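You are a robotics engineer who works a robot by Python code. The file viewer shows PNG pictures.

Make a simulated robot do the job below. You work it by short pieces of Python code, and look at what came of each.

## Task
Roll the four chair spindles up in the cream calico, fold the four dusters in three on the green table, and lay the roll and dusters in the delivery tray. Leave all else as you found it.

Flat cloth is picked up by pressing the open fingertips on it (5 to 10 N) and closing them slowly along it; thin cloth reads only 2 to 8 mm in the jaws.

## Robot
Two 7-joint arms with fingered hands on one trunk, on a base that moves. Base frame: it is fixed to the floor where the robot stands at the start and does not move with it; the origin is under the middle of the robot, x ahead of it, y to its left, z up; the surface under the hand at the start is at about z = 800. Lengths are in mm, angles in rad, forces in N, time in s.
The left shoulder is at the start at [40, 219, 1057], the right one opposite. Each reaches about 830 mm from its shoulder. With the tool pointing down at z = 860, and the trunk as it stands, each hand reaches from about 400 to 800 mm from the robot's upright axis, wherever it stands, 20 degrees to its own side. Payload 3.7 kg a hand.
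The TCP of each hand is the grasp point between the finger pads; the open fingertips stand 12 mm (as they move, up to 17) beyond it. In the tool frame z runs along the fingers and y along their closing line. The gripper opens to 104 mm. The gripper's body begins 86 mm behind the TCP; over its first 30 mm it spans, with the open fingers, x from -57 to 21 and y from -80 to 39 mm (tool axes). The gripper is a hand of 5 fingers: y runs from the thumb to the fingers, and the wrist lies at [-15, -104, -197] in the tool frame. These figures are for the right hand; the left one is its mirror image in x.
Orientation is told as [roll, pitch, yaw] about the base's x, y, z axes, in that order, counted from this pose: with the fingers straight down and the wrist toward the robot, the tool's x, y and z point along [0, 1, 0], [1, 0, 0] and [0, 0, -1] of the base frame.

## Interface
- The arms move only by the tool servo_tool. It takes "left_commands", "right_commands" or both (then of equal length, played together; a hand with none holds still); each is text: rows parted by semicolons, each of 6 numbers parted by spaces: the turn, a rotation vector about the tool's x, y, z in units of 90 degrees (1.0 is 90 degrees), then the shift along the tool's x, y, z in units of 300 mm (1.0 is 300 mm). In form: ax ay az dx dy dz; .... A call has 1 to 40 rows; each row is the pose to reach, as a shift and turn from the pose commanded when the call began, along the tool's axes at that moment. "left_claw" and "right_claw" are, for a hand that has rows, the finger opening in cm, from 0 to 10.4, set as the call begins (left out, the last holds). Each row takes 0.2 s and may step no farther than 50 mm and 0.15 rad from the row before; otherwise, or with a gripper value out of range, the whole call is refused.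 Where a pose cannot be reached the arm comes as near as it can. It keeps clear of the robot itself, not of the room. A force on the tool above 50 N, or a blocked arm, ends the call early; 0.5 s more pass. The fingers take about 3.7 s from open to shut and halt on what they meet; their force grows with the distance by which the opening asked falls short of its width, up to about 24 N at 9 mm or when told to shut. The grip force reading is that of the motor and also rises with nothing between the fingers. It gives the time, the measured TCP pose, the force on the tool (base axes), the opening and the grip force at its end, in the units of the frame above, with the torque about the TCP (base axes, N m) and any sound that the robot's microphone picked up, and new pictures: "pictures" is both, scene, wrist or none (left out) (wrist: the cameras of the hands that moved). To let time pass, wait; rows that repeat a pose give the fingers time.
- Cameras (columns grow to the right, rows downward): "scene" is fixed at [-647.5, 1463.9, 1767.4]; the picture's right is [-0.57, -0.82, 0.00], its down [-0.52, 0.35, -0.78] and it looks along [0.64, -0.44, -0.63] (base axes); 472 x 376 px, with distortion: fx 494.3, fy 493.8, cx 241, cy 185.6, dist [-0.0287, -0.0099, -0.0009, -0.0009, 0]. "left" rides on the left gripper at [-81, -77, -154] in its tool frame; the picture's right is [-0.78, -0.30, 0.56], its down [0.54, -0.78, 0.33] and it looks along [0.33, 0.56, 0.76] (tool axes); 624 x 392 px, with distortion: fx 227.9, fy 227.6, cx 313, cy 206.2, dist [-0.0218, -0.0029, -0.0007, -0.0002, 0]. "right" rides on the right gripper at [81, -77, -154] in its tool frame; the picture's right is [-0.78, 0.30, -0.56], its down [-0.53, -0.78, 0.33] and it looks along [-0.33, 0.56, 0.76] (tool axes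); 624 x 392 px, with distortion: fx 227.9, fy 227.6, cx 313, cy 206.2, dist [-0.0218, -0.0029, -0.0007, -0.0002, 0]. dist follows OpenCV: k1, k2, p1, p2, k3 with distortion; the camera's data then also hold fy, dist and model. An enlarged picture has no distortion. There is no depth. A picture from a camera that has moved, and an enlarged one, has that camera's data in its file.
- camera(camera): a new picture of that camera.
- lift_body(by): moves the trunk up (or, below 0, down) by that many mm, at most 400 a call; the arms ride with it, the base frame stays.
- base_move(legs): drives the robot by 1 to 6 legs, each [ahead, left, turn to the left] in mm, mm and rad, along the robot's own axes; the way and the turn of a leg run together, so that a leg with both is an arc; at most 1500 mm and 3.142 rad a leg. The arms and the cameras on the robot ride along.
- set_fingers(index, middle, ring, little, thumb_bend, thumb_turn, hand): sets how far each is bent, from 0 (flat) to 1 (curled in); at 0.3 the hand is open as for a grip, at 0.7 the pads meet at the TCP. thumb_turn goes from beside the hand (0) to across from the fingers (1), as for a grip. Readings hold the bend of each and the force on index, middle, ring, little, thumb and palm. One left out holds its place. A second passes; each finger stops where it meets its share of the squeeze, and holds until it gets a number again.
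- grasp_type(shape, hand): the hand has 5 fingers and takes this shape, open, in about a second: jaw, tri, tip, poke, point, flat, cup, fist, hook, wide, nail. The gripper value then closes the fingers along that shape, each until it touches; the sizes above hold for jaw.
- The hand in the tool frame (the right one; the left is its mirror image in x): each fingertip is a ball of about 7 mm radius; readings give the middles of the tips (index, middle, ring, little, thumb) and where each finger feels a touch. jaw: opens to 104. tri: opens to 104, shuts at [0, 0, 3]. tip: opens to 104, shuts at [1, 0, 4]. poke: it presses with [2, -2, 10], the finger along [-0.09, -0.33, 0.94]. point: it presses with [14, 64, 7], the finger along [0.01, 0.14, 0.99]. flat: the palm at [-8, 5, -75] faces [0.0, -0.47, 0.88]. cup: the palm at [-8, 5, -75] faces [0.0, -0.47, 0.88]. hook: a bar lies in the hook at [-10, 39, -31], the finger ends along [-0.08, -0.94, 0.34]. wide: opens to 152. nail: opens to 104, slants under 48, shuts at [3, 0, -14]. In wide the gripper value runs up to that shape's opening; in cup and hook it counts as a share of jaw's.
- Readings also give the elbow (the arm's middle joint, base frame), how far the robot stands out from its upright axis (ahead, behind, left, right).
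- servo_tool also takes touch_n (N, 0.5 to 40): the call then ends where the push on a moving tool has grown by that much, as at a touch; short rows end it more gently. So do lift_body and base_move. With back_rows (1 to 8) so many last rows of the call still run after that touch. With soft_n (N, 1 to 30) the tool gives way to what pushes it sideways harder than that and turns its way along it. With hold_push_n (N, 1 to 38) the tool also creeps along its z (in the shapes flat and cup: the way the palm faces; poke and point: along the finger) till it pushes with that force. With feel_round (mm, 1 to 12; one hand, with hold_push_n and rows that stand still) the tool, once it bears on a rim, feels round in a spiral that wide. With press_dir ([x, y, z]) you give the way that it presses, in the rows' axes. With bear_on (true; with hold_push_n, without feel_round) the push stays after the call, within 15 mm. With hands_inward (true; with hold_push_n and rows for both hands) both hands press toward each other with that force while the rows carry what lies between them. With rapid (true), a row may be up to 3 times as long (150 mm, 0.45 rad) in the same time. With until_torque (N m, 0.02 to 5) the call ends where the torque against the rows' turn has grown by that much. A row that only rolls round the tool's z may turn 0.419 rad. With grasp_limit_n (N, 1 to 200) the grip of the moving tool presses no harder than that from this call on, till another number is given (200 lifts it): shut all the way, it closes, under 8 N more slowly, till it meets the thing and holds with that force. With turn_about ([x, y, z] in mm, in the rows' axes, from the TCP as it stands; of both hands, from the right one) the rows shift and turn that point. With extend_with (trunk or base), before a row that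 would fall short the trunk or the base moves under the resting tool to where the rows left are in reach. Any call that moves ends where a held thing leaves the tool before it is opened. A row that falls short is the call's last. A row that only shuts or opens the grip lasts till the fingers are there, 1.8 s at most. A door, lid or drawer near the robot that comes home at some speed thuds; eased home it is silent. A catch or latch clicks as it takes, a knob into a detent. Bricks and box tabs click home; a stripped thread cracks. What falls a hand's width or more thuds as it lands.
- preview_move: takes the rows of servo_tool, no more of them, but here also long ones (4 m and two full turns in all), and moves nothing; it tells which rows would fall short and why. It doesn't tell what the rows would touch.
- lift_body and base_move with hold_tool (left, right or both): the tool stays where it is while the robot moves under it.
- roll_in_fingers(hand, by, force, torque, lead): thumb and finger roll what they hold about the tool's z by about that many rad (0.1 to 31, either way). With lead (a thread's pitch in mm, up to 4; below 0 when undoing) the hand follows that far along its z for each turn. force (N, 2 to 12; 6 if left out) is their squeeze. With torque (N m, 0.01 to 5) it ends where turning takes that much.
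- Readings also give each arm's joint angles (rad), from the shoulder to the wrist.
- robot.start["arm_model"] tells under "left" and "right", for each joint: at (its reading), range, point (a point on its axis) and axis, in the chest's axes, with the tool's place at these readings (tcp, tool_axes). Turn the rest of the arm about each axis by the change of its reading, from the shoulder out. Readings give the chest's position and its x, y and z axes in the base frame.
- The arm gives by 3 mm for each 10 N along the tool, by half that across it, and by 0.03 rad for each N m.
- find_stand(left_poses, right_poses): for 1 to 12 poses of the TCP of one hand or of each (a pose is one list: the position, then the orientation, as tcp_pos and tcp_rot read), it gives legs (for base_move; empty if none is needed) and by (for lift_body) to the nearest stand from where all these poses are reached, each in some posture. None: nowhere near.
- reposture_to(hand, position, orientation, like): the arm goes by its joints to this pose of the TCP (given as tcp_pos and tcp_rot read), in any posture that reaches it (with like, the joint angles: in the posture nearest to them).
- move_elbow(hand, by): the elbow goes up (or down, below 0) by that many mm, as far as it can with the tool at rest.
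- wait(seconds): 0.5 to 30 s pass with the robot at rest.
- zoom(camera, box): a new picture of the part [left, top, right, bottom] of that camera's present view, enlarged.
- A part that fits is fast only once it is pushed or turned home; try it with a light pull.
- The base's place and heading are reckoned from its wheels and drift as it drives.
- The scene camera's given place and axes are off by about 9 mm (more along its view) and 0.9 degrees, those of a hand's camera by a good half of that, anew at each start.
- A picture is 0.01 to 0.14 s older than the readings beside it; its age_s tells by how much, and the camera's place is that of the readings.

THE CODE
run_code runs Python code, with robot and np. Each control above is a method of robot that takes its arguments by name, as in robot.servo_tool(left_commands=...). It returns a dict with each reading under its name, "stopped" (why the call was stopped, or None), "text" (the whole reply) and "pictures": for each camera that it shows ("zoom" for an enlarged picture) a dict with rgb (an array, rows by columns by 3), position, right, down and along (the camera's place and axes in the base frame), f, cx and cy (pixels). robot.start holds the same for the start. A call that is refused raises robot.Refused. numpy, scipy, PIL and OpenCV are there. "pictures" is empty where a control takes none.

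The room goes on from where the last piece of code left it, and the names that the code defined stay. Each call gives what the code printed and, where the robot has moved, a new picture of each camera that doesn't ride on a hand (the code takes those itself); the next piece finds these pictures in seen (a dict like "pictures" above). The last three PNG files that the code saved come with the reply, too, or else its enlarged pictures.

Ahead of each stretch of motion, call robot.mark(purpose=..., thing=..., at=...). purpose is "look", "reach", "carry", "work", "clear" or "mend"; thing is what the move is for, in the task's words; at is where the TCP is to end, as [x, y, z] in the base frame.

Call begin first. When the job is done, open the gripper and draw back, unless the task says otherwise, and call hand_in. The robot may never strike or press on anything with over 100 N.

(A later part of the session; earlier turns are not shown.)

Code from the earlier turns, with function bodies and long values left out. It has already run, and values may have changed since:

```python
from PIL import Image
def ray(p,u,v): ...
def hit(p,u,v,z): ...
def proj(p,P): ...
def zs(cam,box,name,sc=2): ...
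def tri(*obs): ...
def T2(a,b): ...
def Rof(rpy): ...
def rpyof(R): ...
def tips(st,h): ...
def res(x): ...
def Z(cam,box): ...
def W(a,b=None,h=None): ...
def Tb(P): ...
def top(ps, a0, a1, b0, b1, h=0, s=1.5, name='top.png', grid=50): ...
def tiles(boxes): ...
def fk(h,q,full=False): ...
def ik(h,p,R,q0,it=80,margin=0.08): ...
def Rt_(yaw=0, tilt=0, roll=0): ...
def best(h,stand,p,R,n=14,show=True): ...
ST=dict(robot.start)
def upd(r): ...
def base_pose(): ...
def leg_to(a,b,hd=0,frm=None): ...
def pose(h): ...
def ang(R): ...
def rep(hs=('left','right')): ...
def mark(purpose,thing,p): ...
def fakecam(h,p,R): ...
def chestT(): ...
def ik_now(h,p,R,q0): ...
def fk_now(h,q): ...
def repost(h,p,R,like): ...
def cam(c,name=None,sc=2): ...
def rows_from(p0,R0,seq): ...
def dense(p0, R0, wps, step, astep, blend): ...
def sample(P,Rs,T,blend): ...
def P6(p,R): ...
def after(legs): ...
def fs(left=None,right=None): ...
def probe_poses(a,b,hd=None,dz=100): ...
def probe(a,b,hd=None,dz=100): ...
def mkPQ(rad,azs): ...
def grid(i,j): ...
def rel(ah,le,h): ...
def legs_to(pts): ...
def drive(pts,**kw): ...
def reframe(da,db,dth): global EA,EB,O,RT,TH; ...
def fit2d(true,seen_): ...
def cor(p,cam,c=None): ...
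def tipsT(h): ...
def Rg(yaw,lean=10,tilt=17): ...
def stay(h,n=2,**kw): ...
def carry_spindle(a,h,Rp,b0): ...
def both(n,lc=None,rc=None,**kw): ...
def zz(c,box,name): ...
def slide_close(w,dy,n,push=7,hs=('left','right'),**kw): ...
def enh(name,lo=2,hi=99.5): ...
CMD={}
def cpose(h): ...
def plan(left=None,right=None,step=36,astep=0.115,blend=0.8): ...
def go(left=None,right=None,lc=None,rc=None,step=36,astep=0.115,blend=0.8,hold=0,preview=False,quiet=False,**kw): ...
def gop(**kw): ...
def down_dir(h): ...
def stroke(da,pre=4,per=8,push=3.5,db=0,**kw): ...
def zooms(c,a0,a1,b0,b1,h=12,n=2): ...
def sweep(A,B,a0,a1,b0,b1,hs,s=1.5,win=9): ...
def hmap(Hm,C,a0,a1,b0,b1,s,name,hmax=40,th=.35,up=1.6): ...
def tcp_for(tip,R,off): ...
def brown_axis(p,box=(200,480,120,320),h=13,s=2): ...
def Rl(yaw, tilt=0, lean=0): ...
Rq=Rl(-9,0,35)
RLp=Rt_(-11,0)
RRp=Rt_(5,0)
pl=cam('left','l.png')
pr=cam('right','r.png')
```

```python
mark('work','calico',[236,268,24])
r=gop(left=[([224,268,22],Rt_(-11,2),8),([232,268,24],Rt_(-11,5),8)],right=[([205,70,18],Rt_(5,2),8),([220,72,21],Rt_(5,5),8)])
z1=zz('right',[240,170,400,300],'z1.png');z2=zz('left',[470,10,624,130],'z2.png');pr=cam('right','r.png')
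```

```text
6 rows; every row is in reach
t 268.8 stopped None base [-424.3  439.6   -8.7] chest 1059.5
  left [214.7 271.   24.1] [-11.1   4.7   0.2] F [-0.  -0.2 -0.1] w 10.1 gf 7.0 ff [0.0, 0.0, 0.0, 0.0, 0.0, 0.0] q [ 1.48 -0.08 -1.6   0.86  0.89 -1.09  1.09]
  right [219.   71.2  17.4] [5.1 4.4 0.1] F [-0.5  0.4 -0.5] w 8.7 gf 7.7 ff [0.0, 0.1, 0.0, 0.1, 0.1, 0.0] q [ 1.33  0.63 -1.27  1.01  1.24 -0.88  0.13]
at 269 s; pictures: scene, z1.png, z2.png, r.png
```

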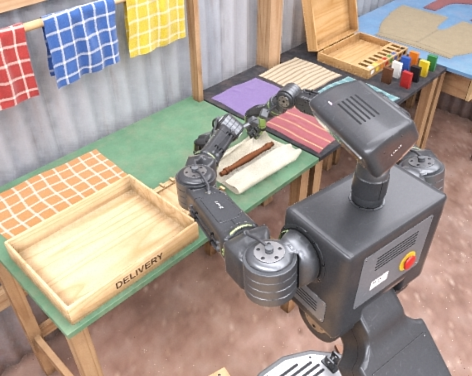

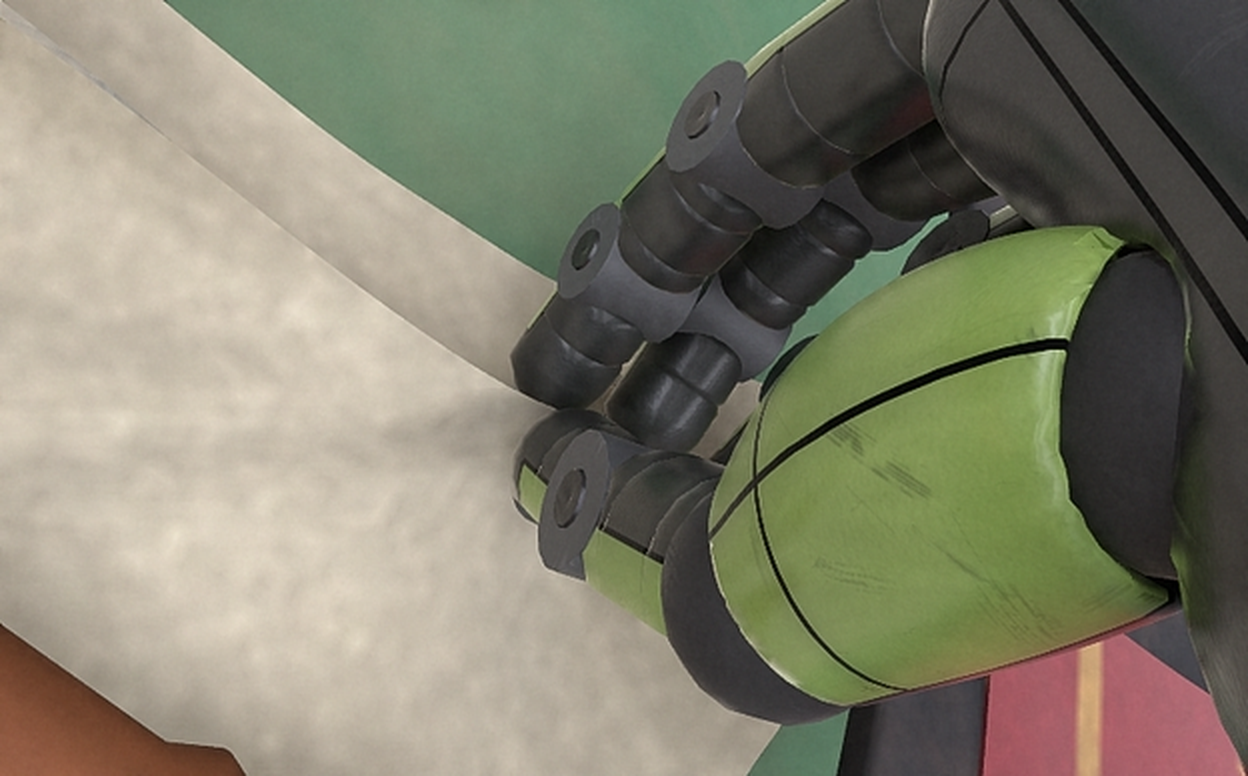

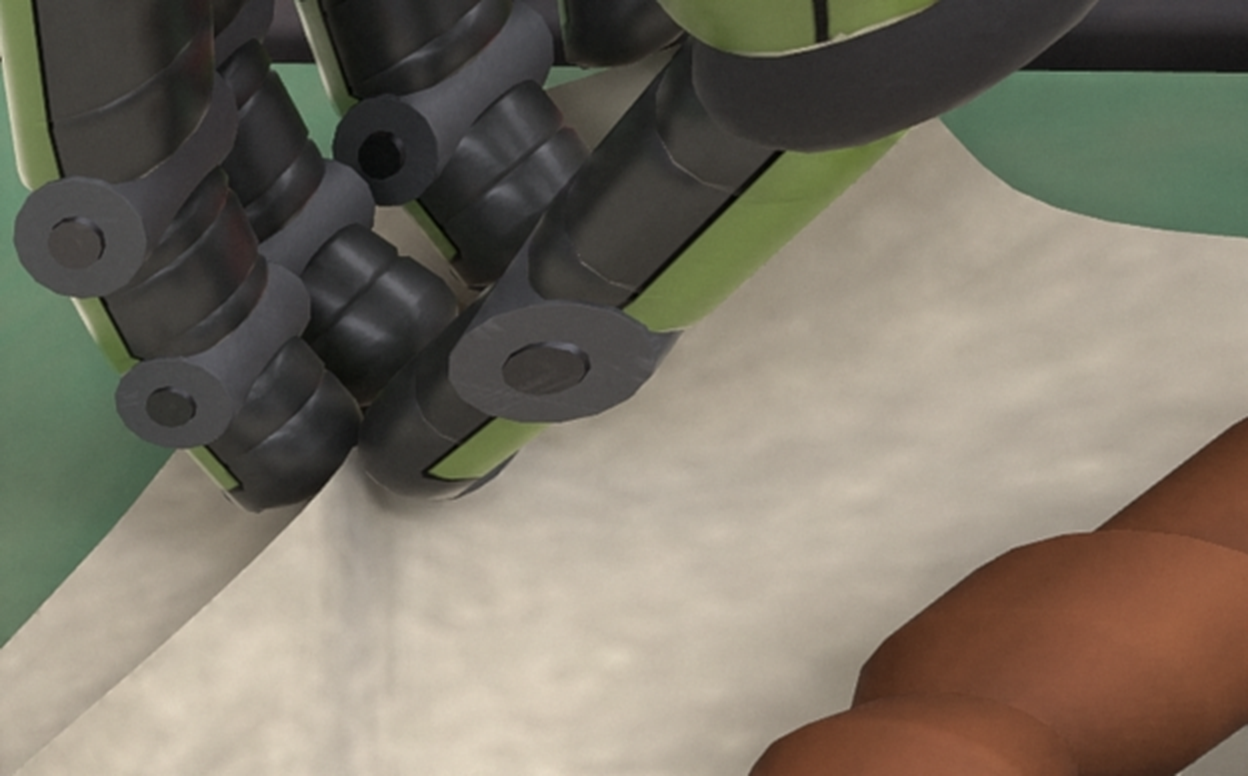

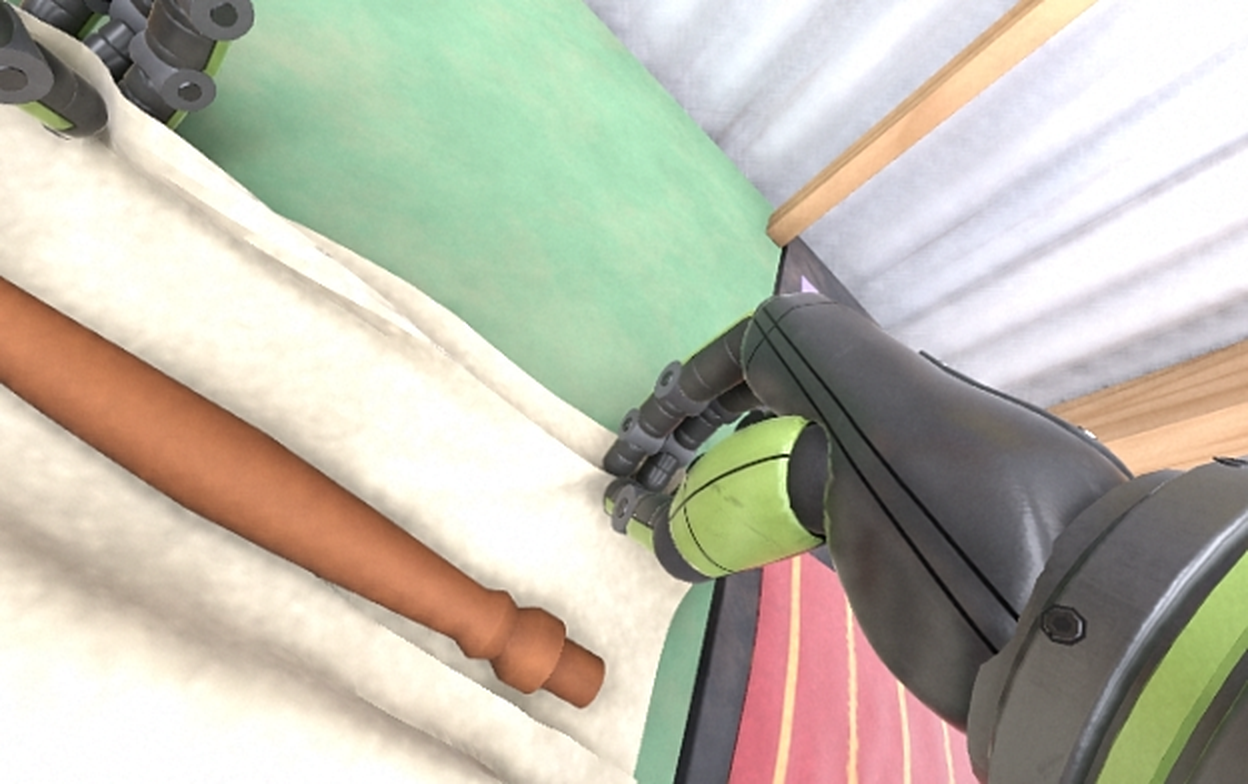

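```python
_upd0=upd
def stay(h,n=2,**kw):
    a={h+'_commands':'; '.join(['0 0 0 0 0 0']*n)}
    if 'c' in kw:a[h+'_claw']=kw.pop('c')/10
    if 'hold_push_n' in kw:CMD.pop(h,None)
    return upd(robot.servo_tool(**a,**kw))
def both(n,lc=None,rc=None,**kw):
    s='; '.join(['0 0 0 0 0 0']*n);a={}
    if lc is not None:a['left_claw']=lc/10
    if rc is not None:a['right_claw']=rc/10
    if 'hold_push_n' in kw:CMD.clear()
    r=upd(robot.servo_tool(left_commands=s,right_commands=s,**a,**kw));rep();return r
def slide_close(w,dy,n,push=7,hs=('left','right'),**kw):
    s='; '.join('0 0 0 0 %.5f 0'%(dy*min(1,(i+1)/max(1,n-1))/300) for i in range(n));a={}
    for h in hs:a[h+'_commands']=s;a[h+'_claw']=w/10;CMD.pop(h,None)
    r=upd(robot.servo_tool(hold_push_n=push,**a,**kw));rep(hs);return r
CMD.clear()
mark('work','calico',[284,268,24])
r=gop(left=[([245,270,23],Rt_(-11,12),9),([284,268,23],Rt_(-11,19),9)],right=[([256,70,19],Rt_(6,12),9),([290,68,19],Rt_(7,19),9)],blend=0.6)
pl=cam('left','l.png');pr=cam('right','r.png')
top([pl,pr],50,380,-10,360,13,2.2,'top.png')
```

```text
10 rows; every row is in reach
t 271.7 stopped None base [-424.3  439.6   -8.7] chest 1059.5
  left [284.2 267.9  22.3] [-11.   19.3  -0.1] F [ 0.  -0.5  0.6] w 9.9 gf 6.9 ff [0.0, 0.0, 0.0, 0.1, 0.1, 0.0] q [ 1.43 -0.15 -1.65  0.62  0.65 -0.82  1.18]
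  right [289.8  67.9  19. ] [ 6.9 19.  -0.2] F [-0.7 -0.2  0.4] w 8.7 gf 6.9 ff [0.0, 0.1, 0.0, 0.1, 0.0, 0.1] q [ 1.28  0.48 -1.15  0.7   1.34 -0.58 -0.18]
at 272 s; pictures: scene, l.png, r.png, top.png
```

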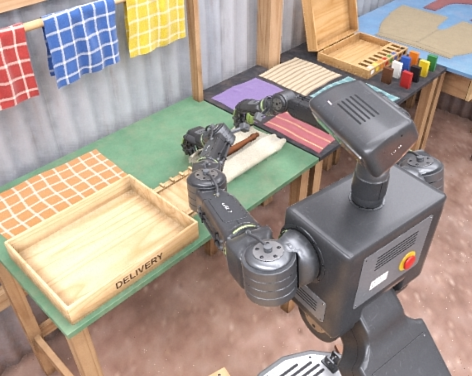

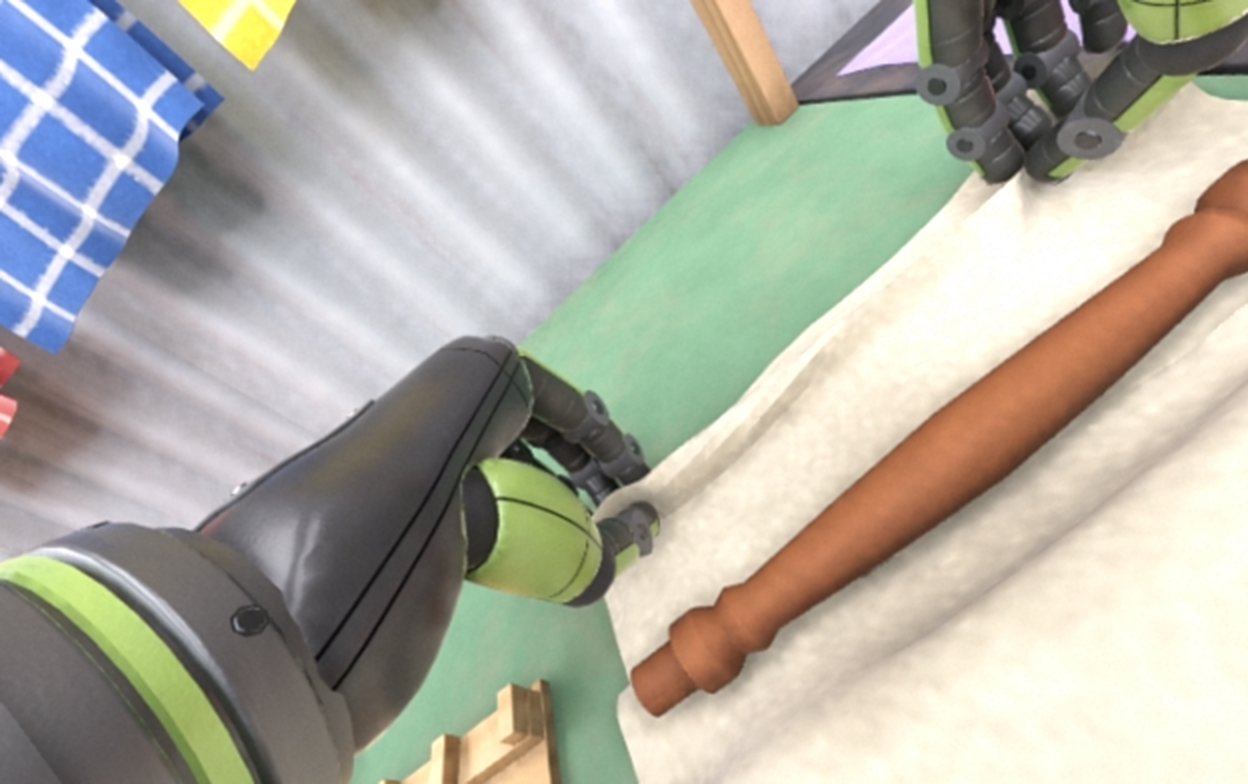

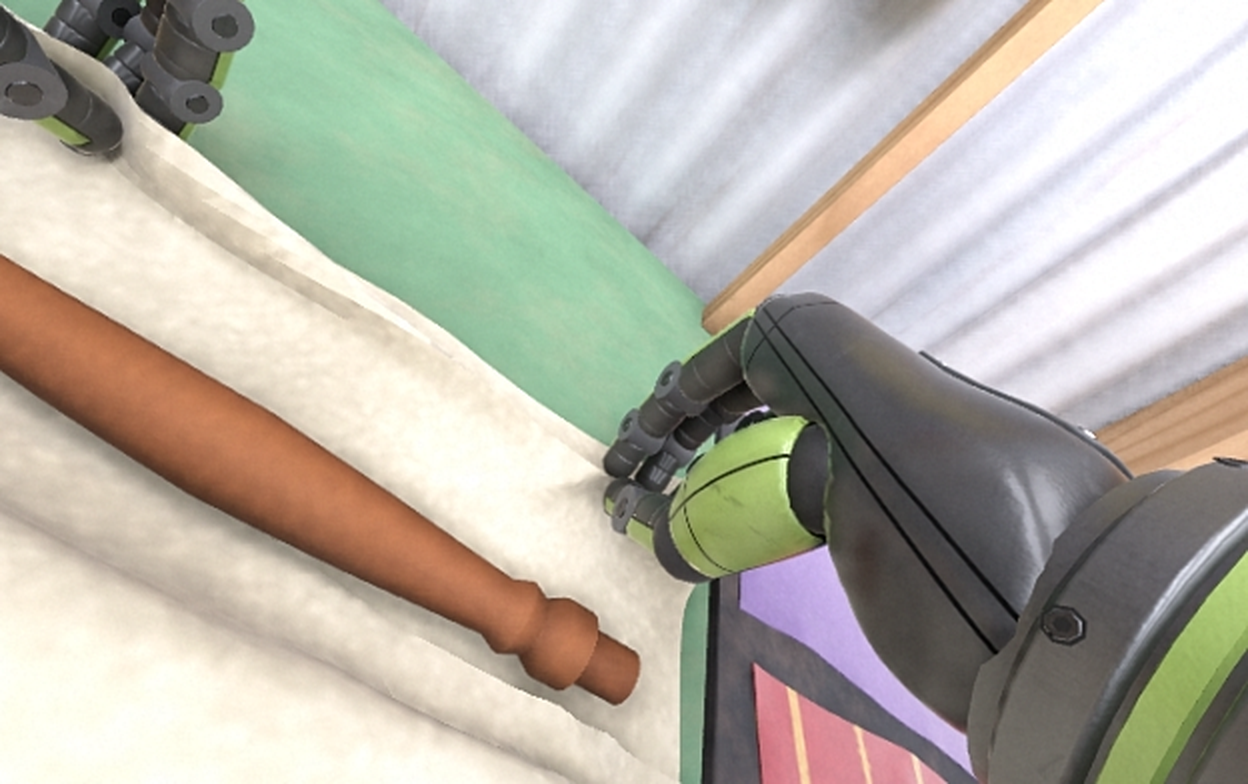

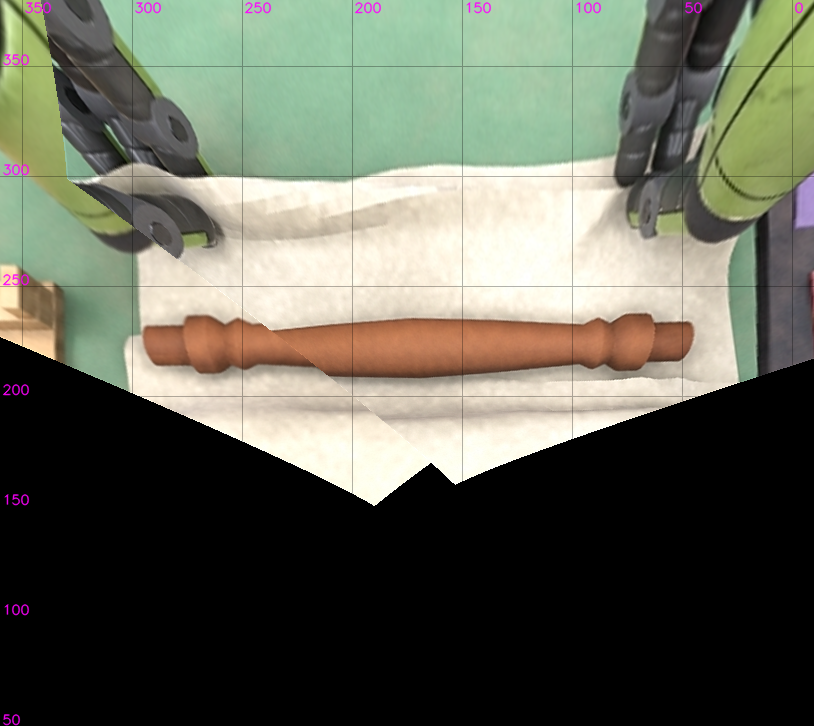

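```python
mark('work','calico roll',[100,275,50])
Lw=[(264,269,56,17),(230,271,77,15),(190,273,70,13),(156,275,56,12),(100,276,51,12)]
r=gop(left=[([a,b,h],Rt_(-11,t),sp) for (a,b,h,t),sp in zip(Lw,(12,12,12,12,10))],
      right=[([a+2-(4 if i>1 else 0),b-200,h-2+(2 if 0<i<3 else 0)],Rt_(7,t),sp) for i,((a,b,h,t),sp) in enumerate(zip(Lw,(12,12,12,12,10)))],blend=0.6)
pl=cam('left','l.png');pr=cam('right','r.png');z=zz('scene',[180,110,320,215],'z.png')
```

```text
21 rows; every row is in reach
t 275.4 stopped stopped in row 17 (right hand): the held thing left the tool; the commanded pose is now the measured one base [-424.2  439.6   -8.7] chest 1059.3
  left [136.  275.2  54.6] [-10.7  12.1   0.1] F [ 0.3 -0.6  0.3] w 9.9 gf 6.7 ff [0.0, 0.0, 0.1, 0.1, 0.0, 0.0] q [ 1.54  0.08 -1.65  1.43  0.7  -1.33  1.47]
  right [132.9  74.9  53.5] [ 7.  12.5  0.3] F [0.  0.  0.1] w 0.0 gf 0.6 ff [0.0, 0.0, 0.0, 0.1, 0.1, 0.0] q [ 1.26  1.   -1.26  1.62  1.09 -0.81  0.43]
at 276 s; pictures: scene, l.png, r.png, z.png
```

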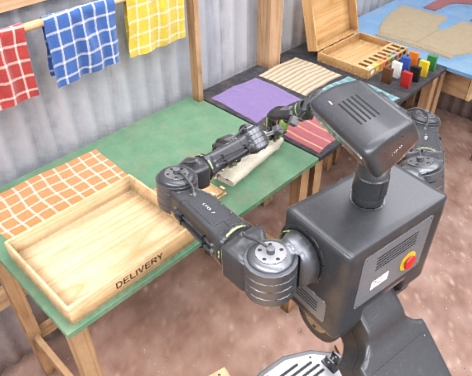

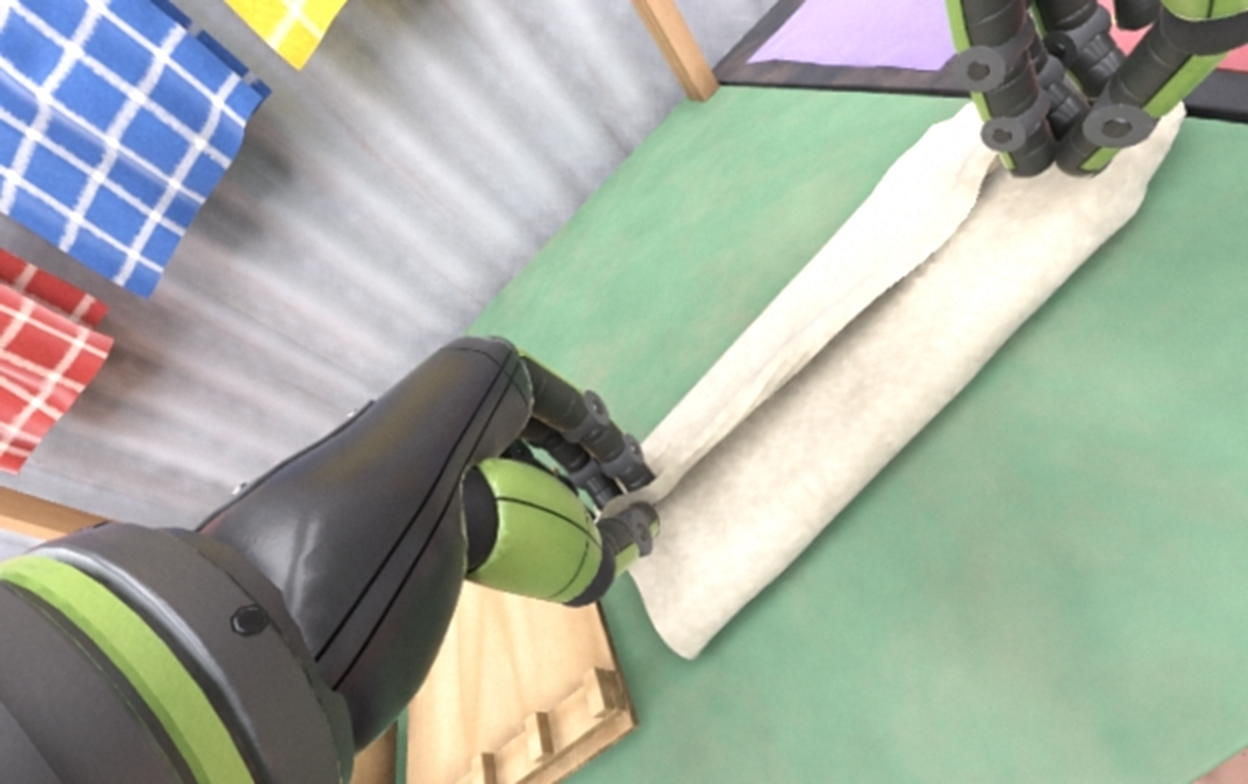

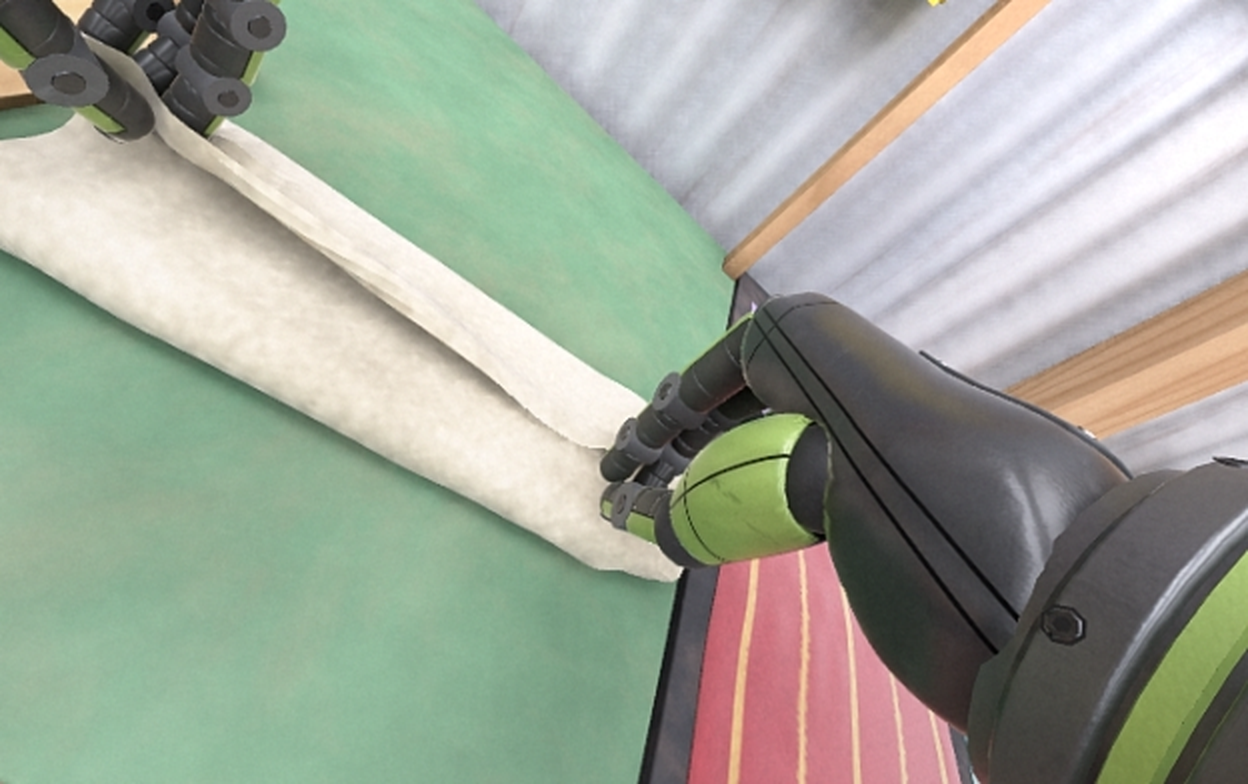

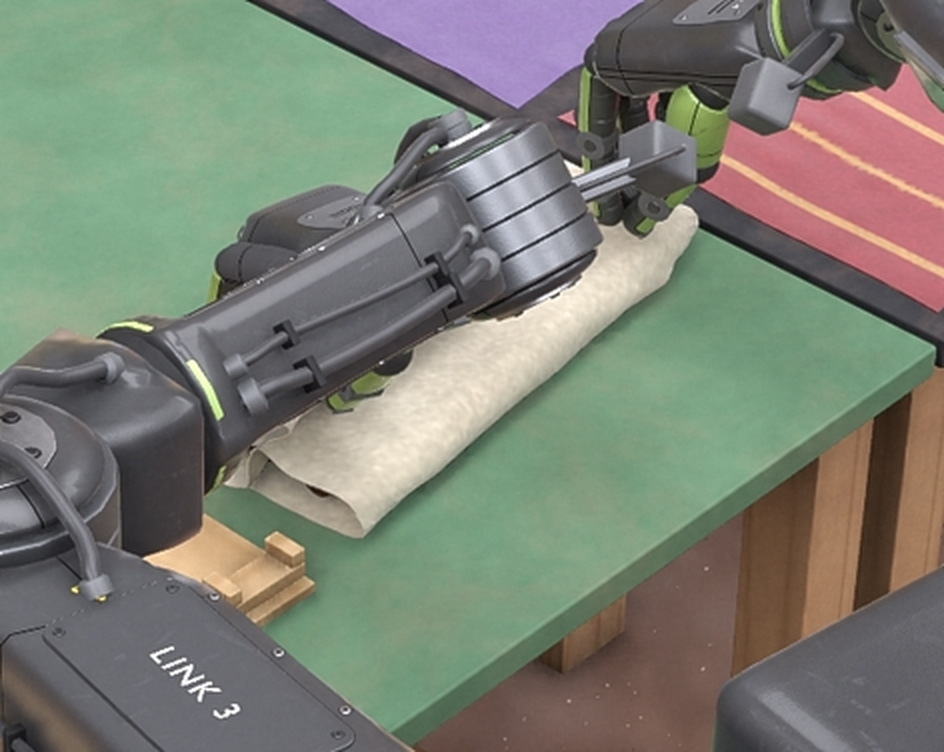

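```python
A=zooms('left',90,250,10,330,25);B=zooms('right',90,250,10,330,25)
top(A,70,270,-10,350,30,2.6,'t1.png');enh('t1.png');top(B,70,270,-10,350,30,2.6,'t2.png');enh('t2.png')
Image.fromarray(np.vstack([np.array(Image.open('t1.png')),np.array(Image.open('t2.png'))])).save('top.png')
z1=zz('left',[380,40,600,220],'z1.png');enh('z1.png');z2=zz('right',[150,110,370,290],'z2.png');enh('z2.png')
```

```text
at 276 s; pictures: top.png, z1.png, z2.png
```

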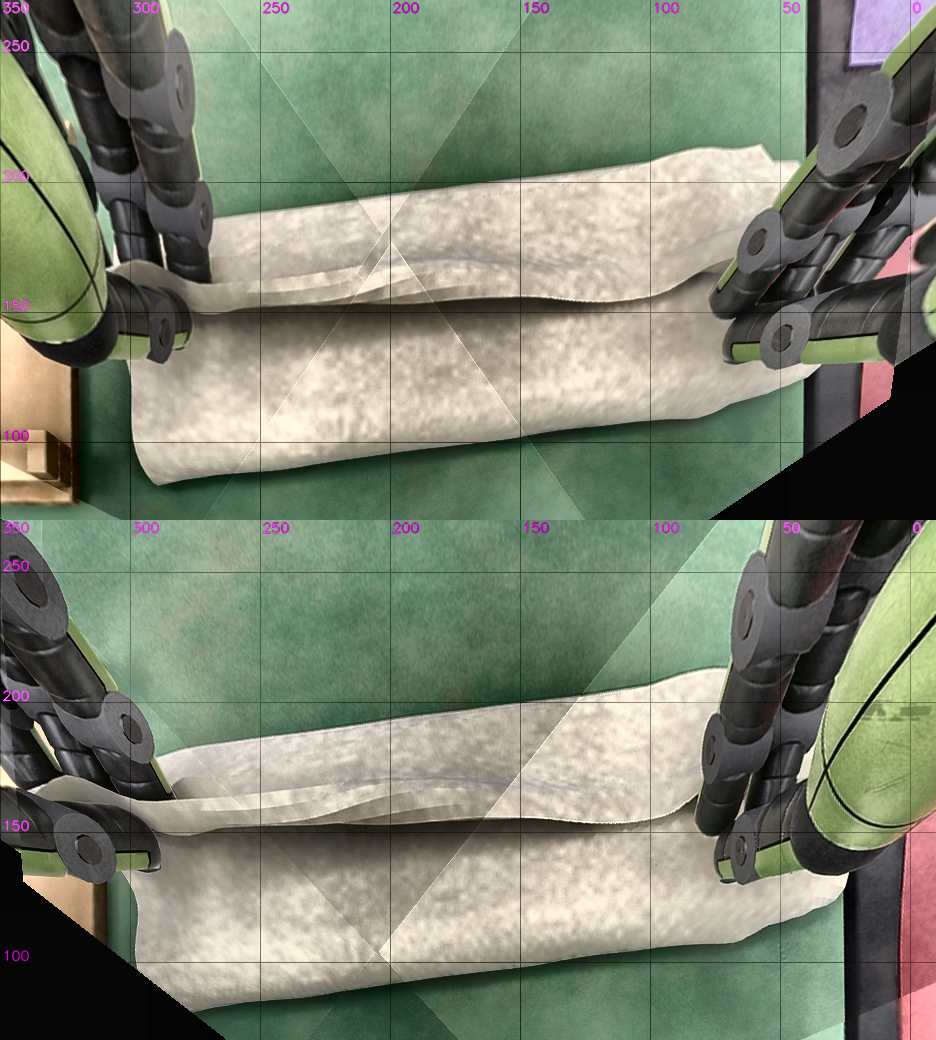

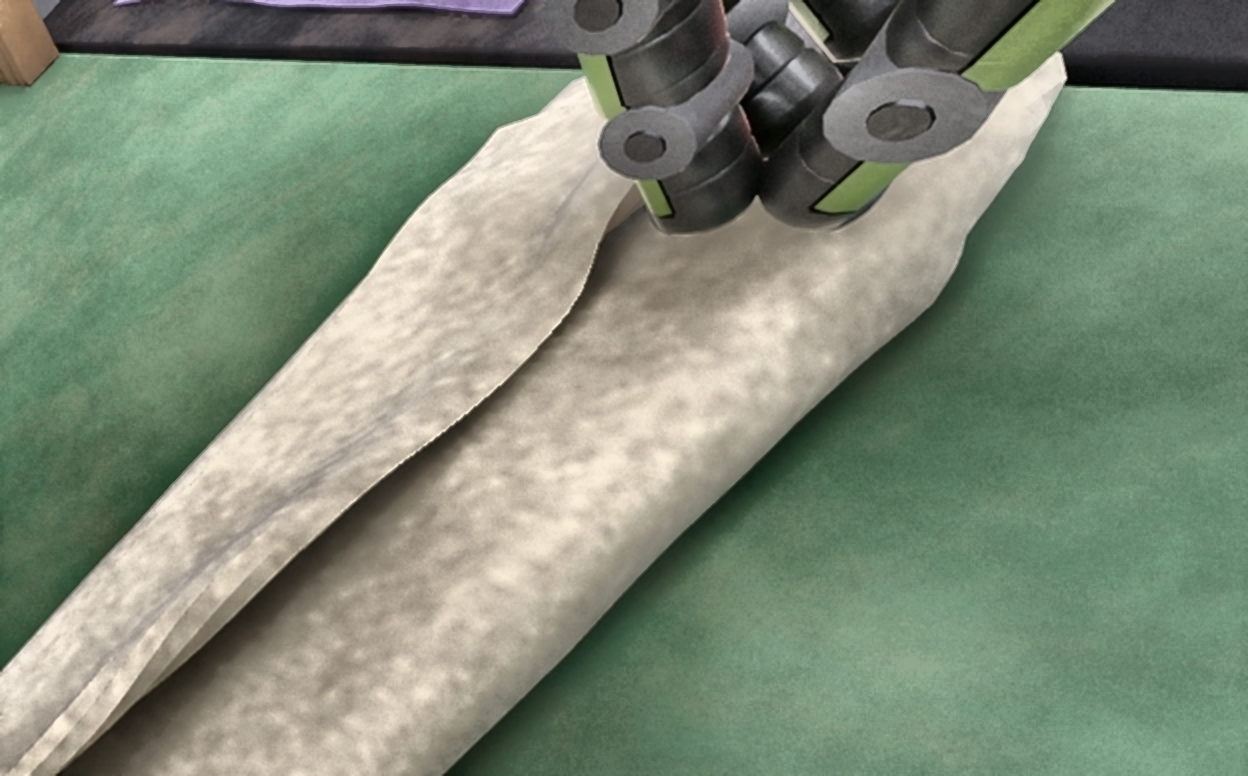

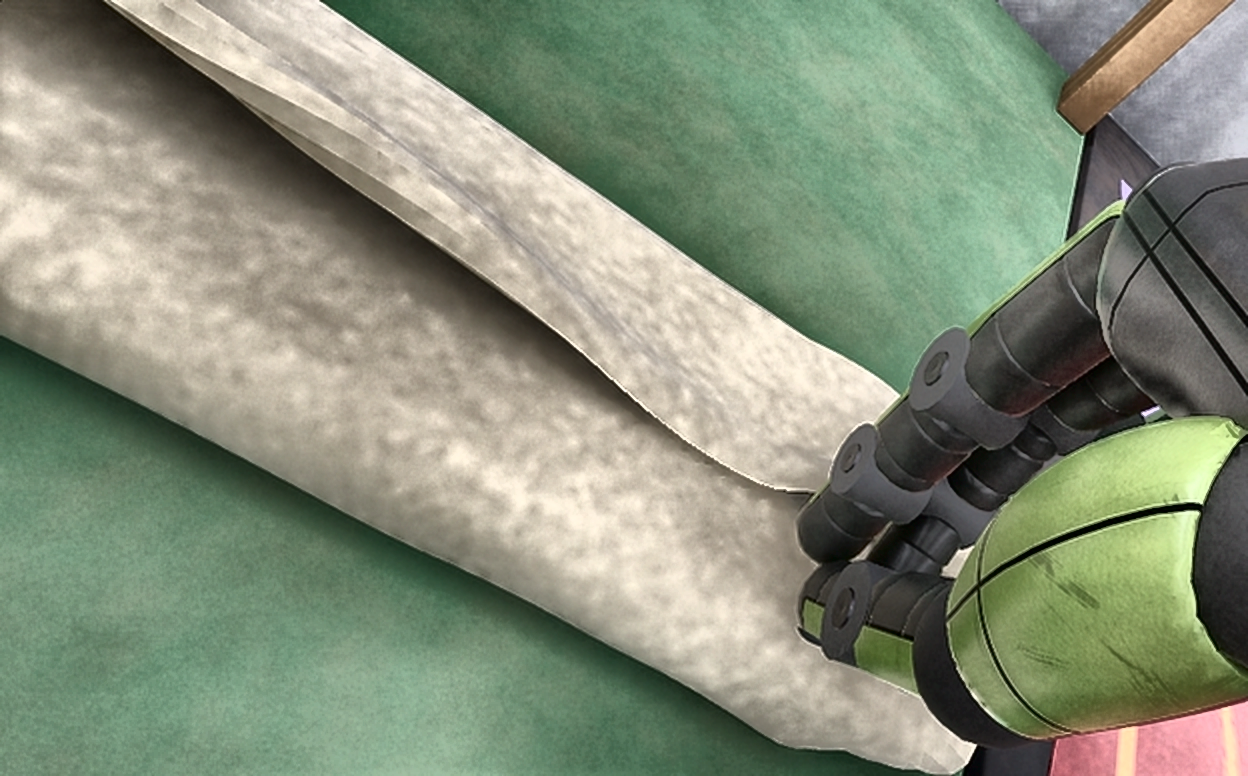

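```python
Rr=Rt_(9,0)
mark('mend','edge of the calico',[168,90,36])
stay('right',1,c=44)
r=gop(right=[([160,86,58],Rt_(9,3),20),([168,90,45],Rr,14)])
print(tipsT('right').round(1))
r=go(right=[([168,90,31],Rr,3)],touch_n=1.5,blend=0.3)
print(tipsT('right').round(1))
z1=zz('left',[400,20,624,200],'z1.png');pr=cam('right','r.png')
```

```text
5 rows; every row is in reach
t 278.6 stopped None base [-424.3  439.6   -8.7] chest 1059.3
  right [167.7  89.6  45.3] [ 9.   0.1 -0.2] F [ 0.2  0.4 -0.1] w 43.1 gf 0.1 ff [0.0, 0.0, 0.0, 0.0, 0.1, 0.0] q [ 1.37  0.76 -1.29  1.28  1.26 -1.03  0.22]
[[194.9 100.6  41.3]
 [198.   83.4  41.9]
 [201.9  68.   45.8]
 [205.1  52.   57.6]
 [138.3  85.4  42.2]]
t 280.5 stopped stopped in row 6 (right hand): the force on the tool changed by as much as was asked; the commanded pose now lies on the row's line, as far along as the tool got base [-424.3  439.6   -8.7] chest 1059.3
  right [168.8  90.8  35.7] [ 9.  -0.1  0.2] F [0.  0.1 0.2] w 43.3 gf 0.0 ff [0.1, 0.0, 0.0, 0.0, 0.0, 0.1] q [ 1.35  0.75 -1.29  1.27  1.25 -1.02  0.21]
[[196.  101.8  31.7]
 [199.   84.5  32.1]
 [203.   69.2  35.9]
 [206.2  53.   47.6]
 [139.3  86.6  32.8]]
at 281 s; pictures: scene, z1.png, r.png
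```

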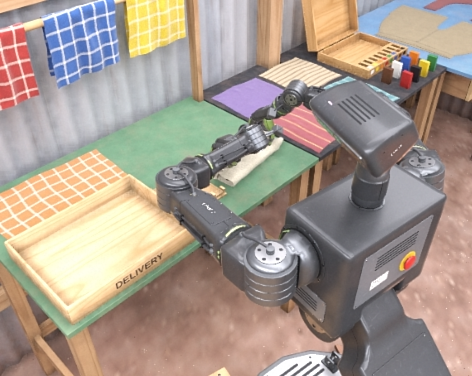

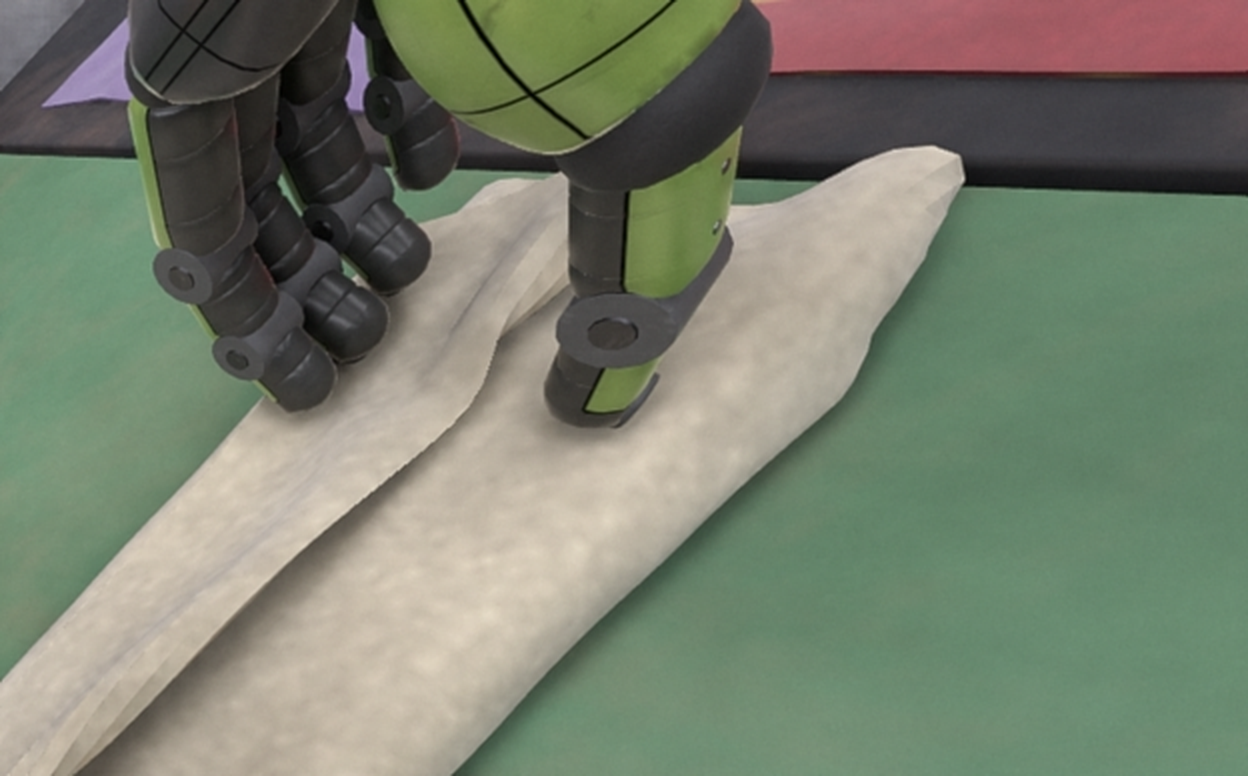

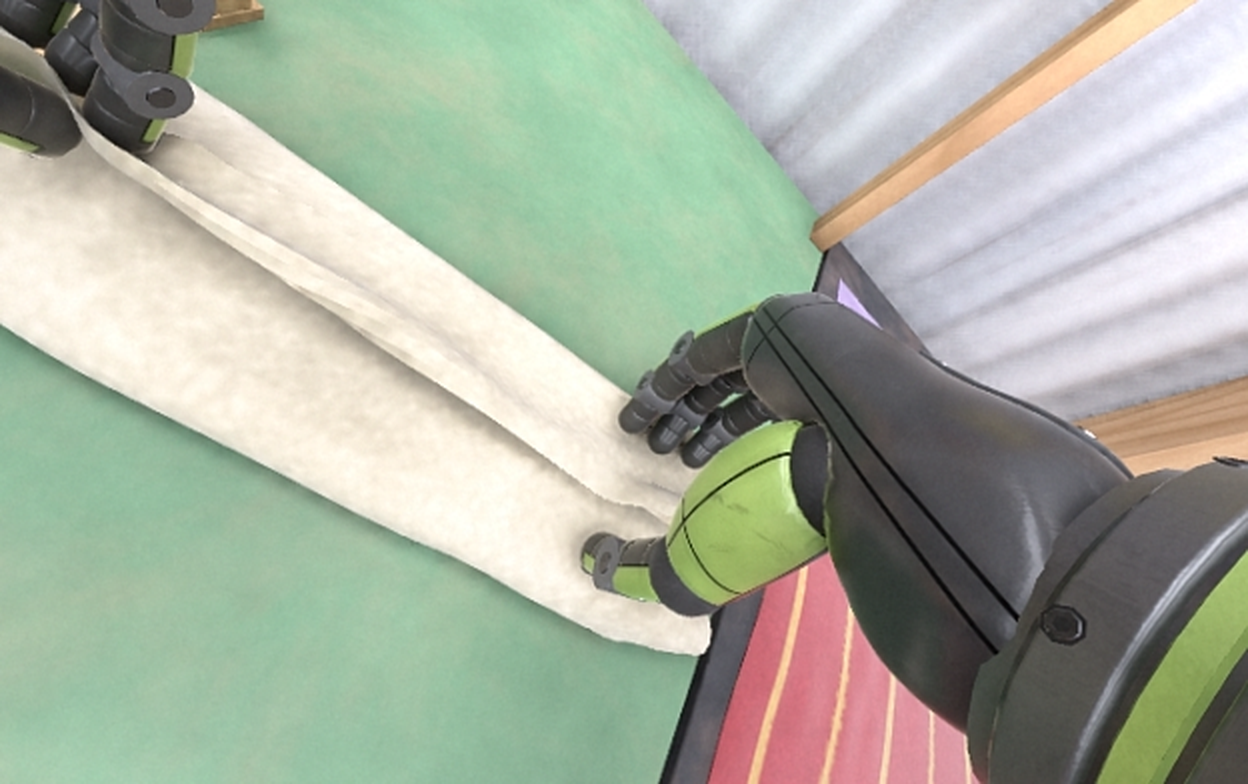

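```python
mark('mend','edge of the calico',[150,88,32])
r=go(right=[([166,90.5,33.5],Rr,2.5),([150,88,32],Rr,2.7)],rc=0,grasp_limit_n=7,blend=0.2,hold=3)
print(tipsT('right').round(1))
z1=zz('left',[400,20,624,200],'z1.png');pr=cam('right','r.png')
```

```text
t 282.9 stopped None base [-424.2  439.6   -8.7] chest 1059.2
  right [150.3  88.2  35.5] [9.  0.4 0.1] F [0.3 0.7 6.1] w 0.0 gf 6.5 ff [0.1, 0.0, 0.1, 0.1, 0.1, 0.1] q [ 1.33  0.81 -1.28  1.37  1.24 -1.01  0.26]
[[158.5  96.1  32.1]
 [156.8  78.5  31.9]
 [156.5  62.1  35.1]
 [160.3  46.1  46.8]
 [145.8  88.8  32.8]]
at 284 s; pictures: scene, z1.png, r.png
```

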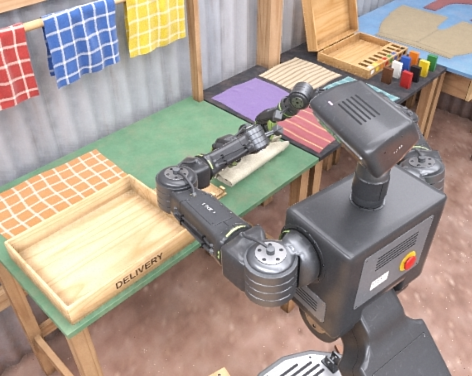

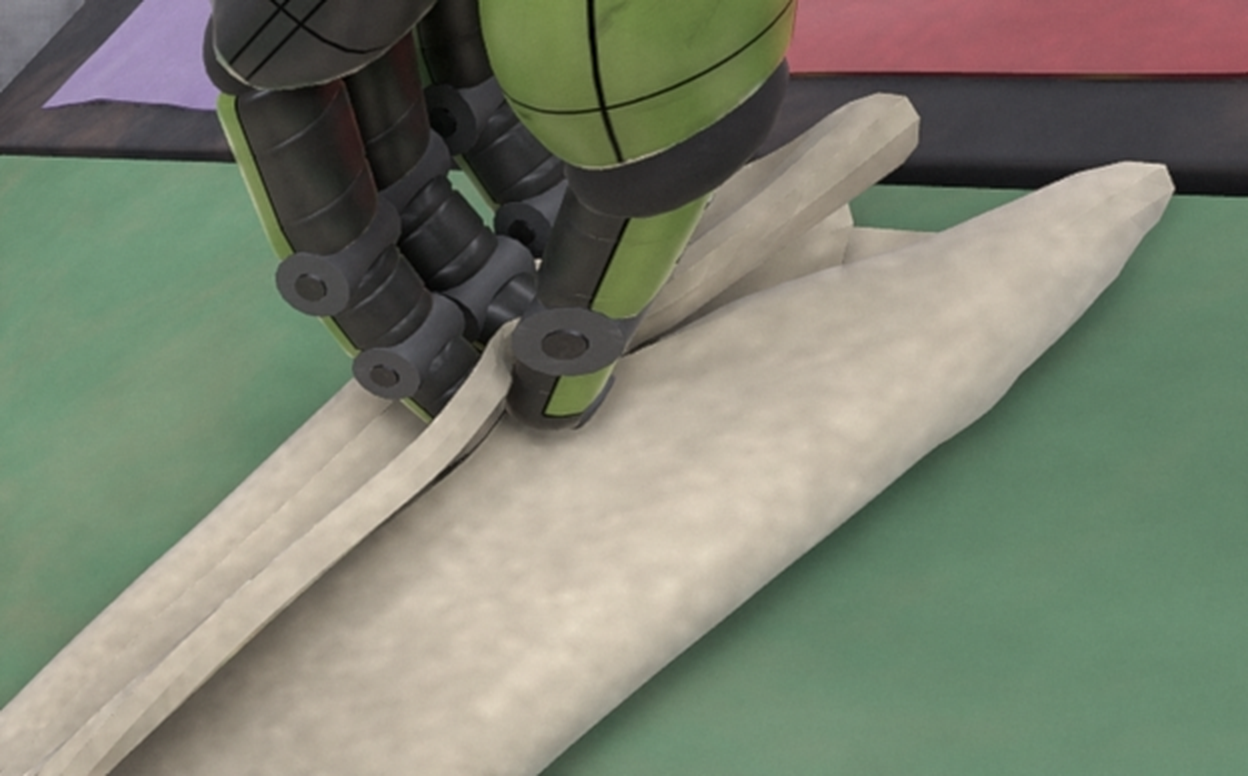

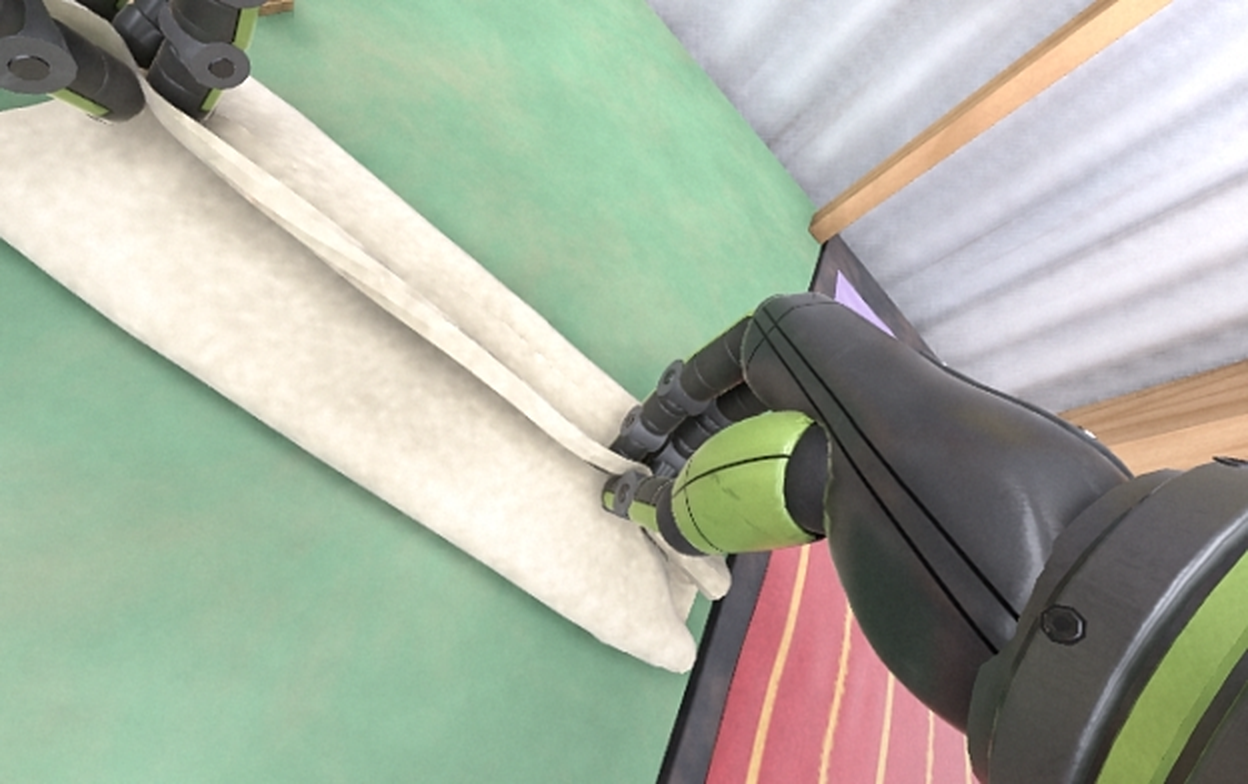

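```python
mark('work','calico roll',[100,276,51])
r=gop(left=[([135,275.5,54],Rt_(-11,12),8),([128,276,53],Rt_(-11,12),8),([98,276,51],Rt_(-11,12),8)],
      right=[([147,87,44],Rt_(9,5),8),([130,85,48],Rt_(8,12),8),([96,84,48],Rt_(8,12),8)],blend=0.6,grasp_limit_n=11)
pl=cam('left','l.png');pr=cam('right','r.png');top([pl,pr],20,250,-10,350,30,2.6,'top.png');enh('top.png')
```

```text
10 rows; every row is in reach
t 287.3 stopped None base [-424.3  439.6   -8.7] chest 1059.2
  left [ 98.5 275.5  51.2] [-11.1  12.    0. ] F [ 0.7 -1.8  0. ] w 4.2 gf 11.7 ff [0.1, 0.1, 0.0, 0.0, 0.0, 0.1] q [ 1.53  0.09 -1.65  1.57  0.67 -1.42  1.55]
  right [95.6 84.1 48. ] [ 8.1 12.1  0. ] F [0.3 1.2 0.1] w 0.0 gf 11.3 ff [0.1, 0.1, 0.0, 0.0, 0.0, 0.1] q [ 1.2   1.09 -1.23  1.78  1.03 -0.83  0.51]
at 287 s; pictures: scene, l.png, r.png, top.png
```

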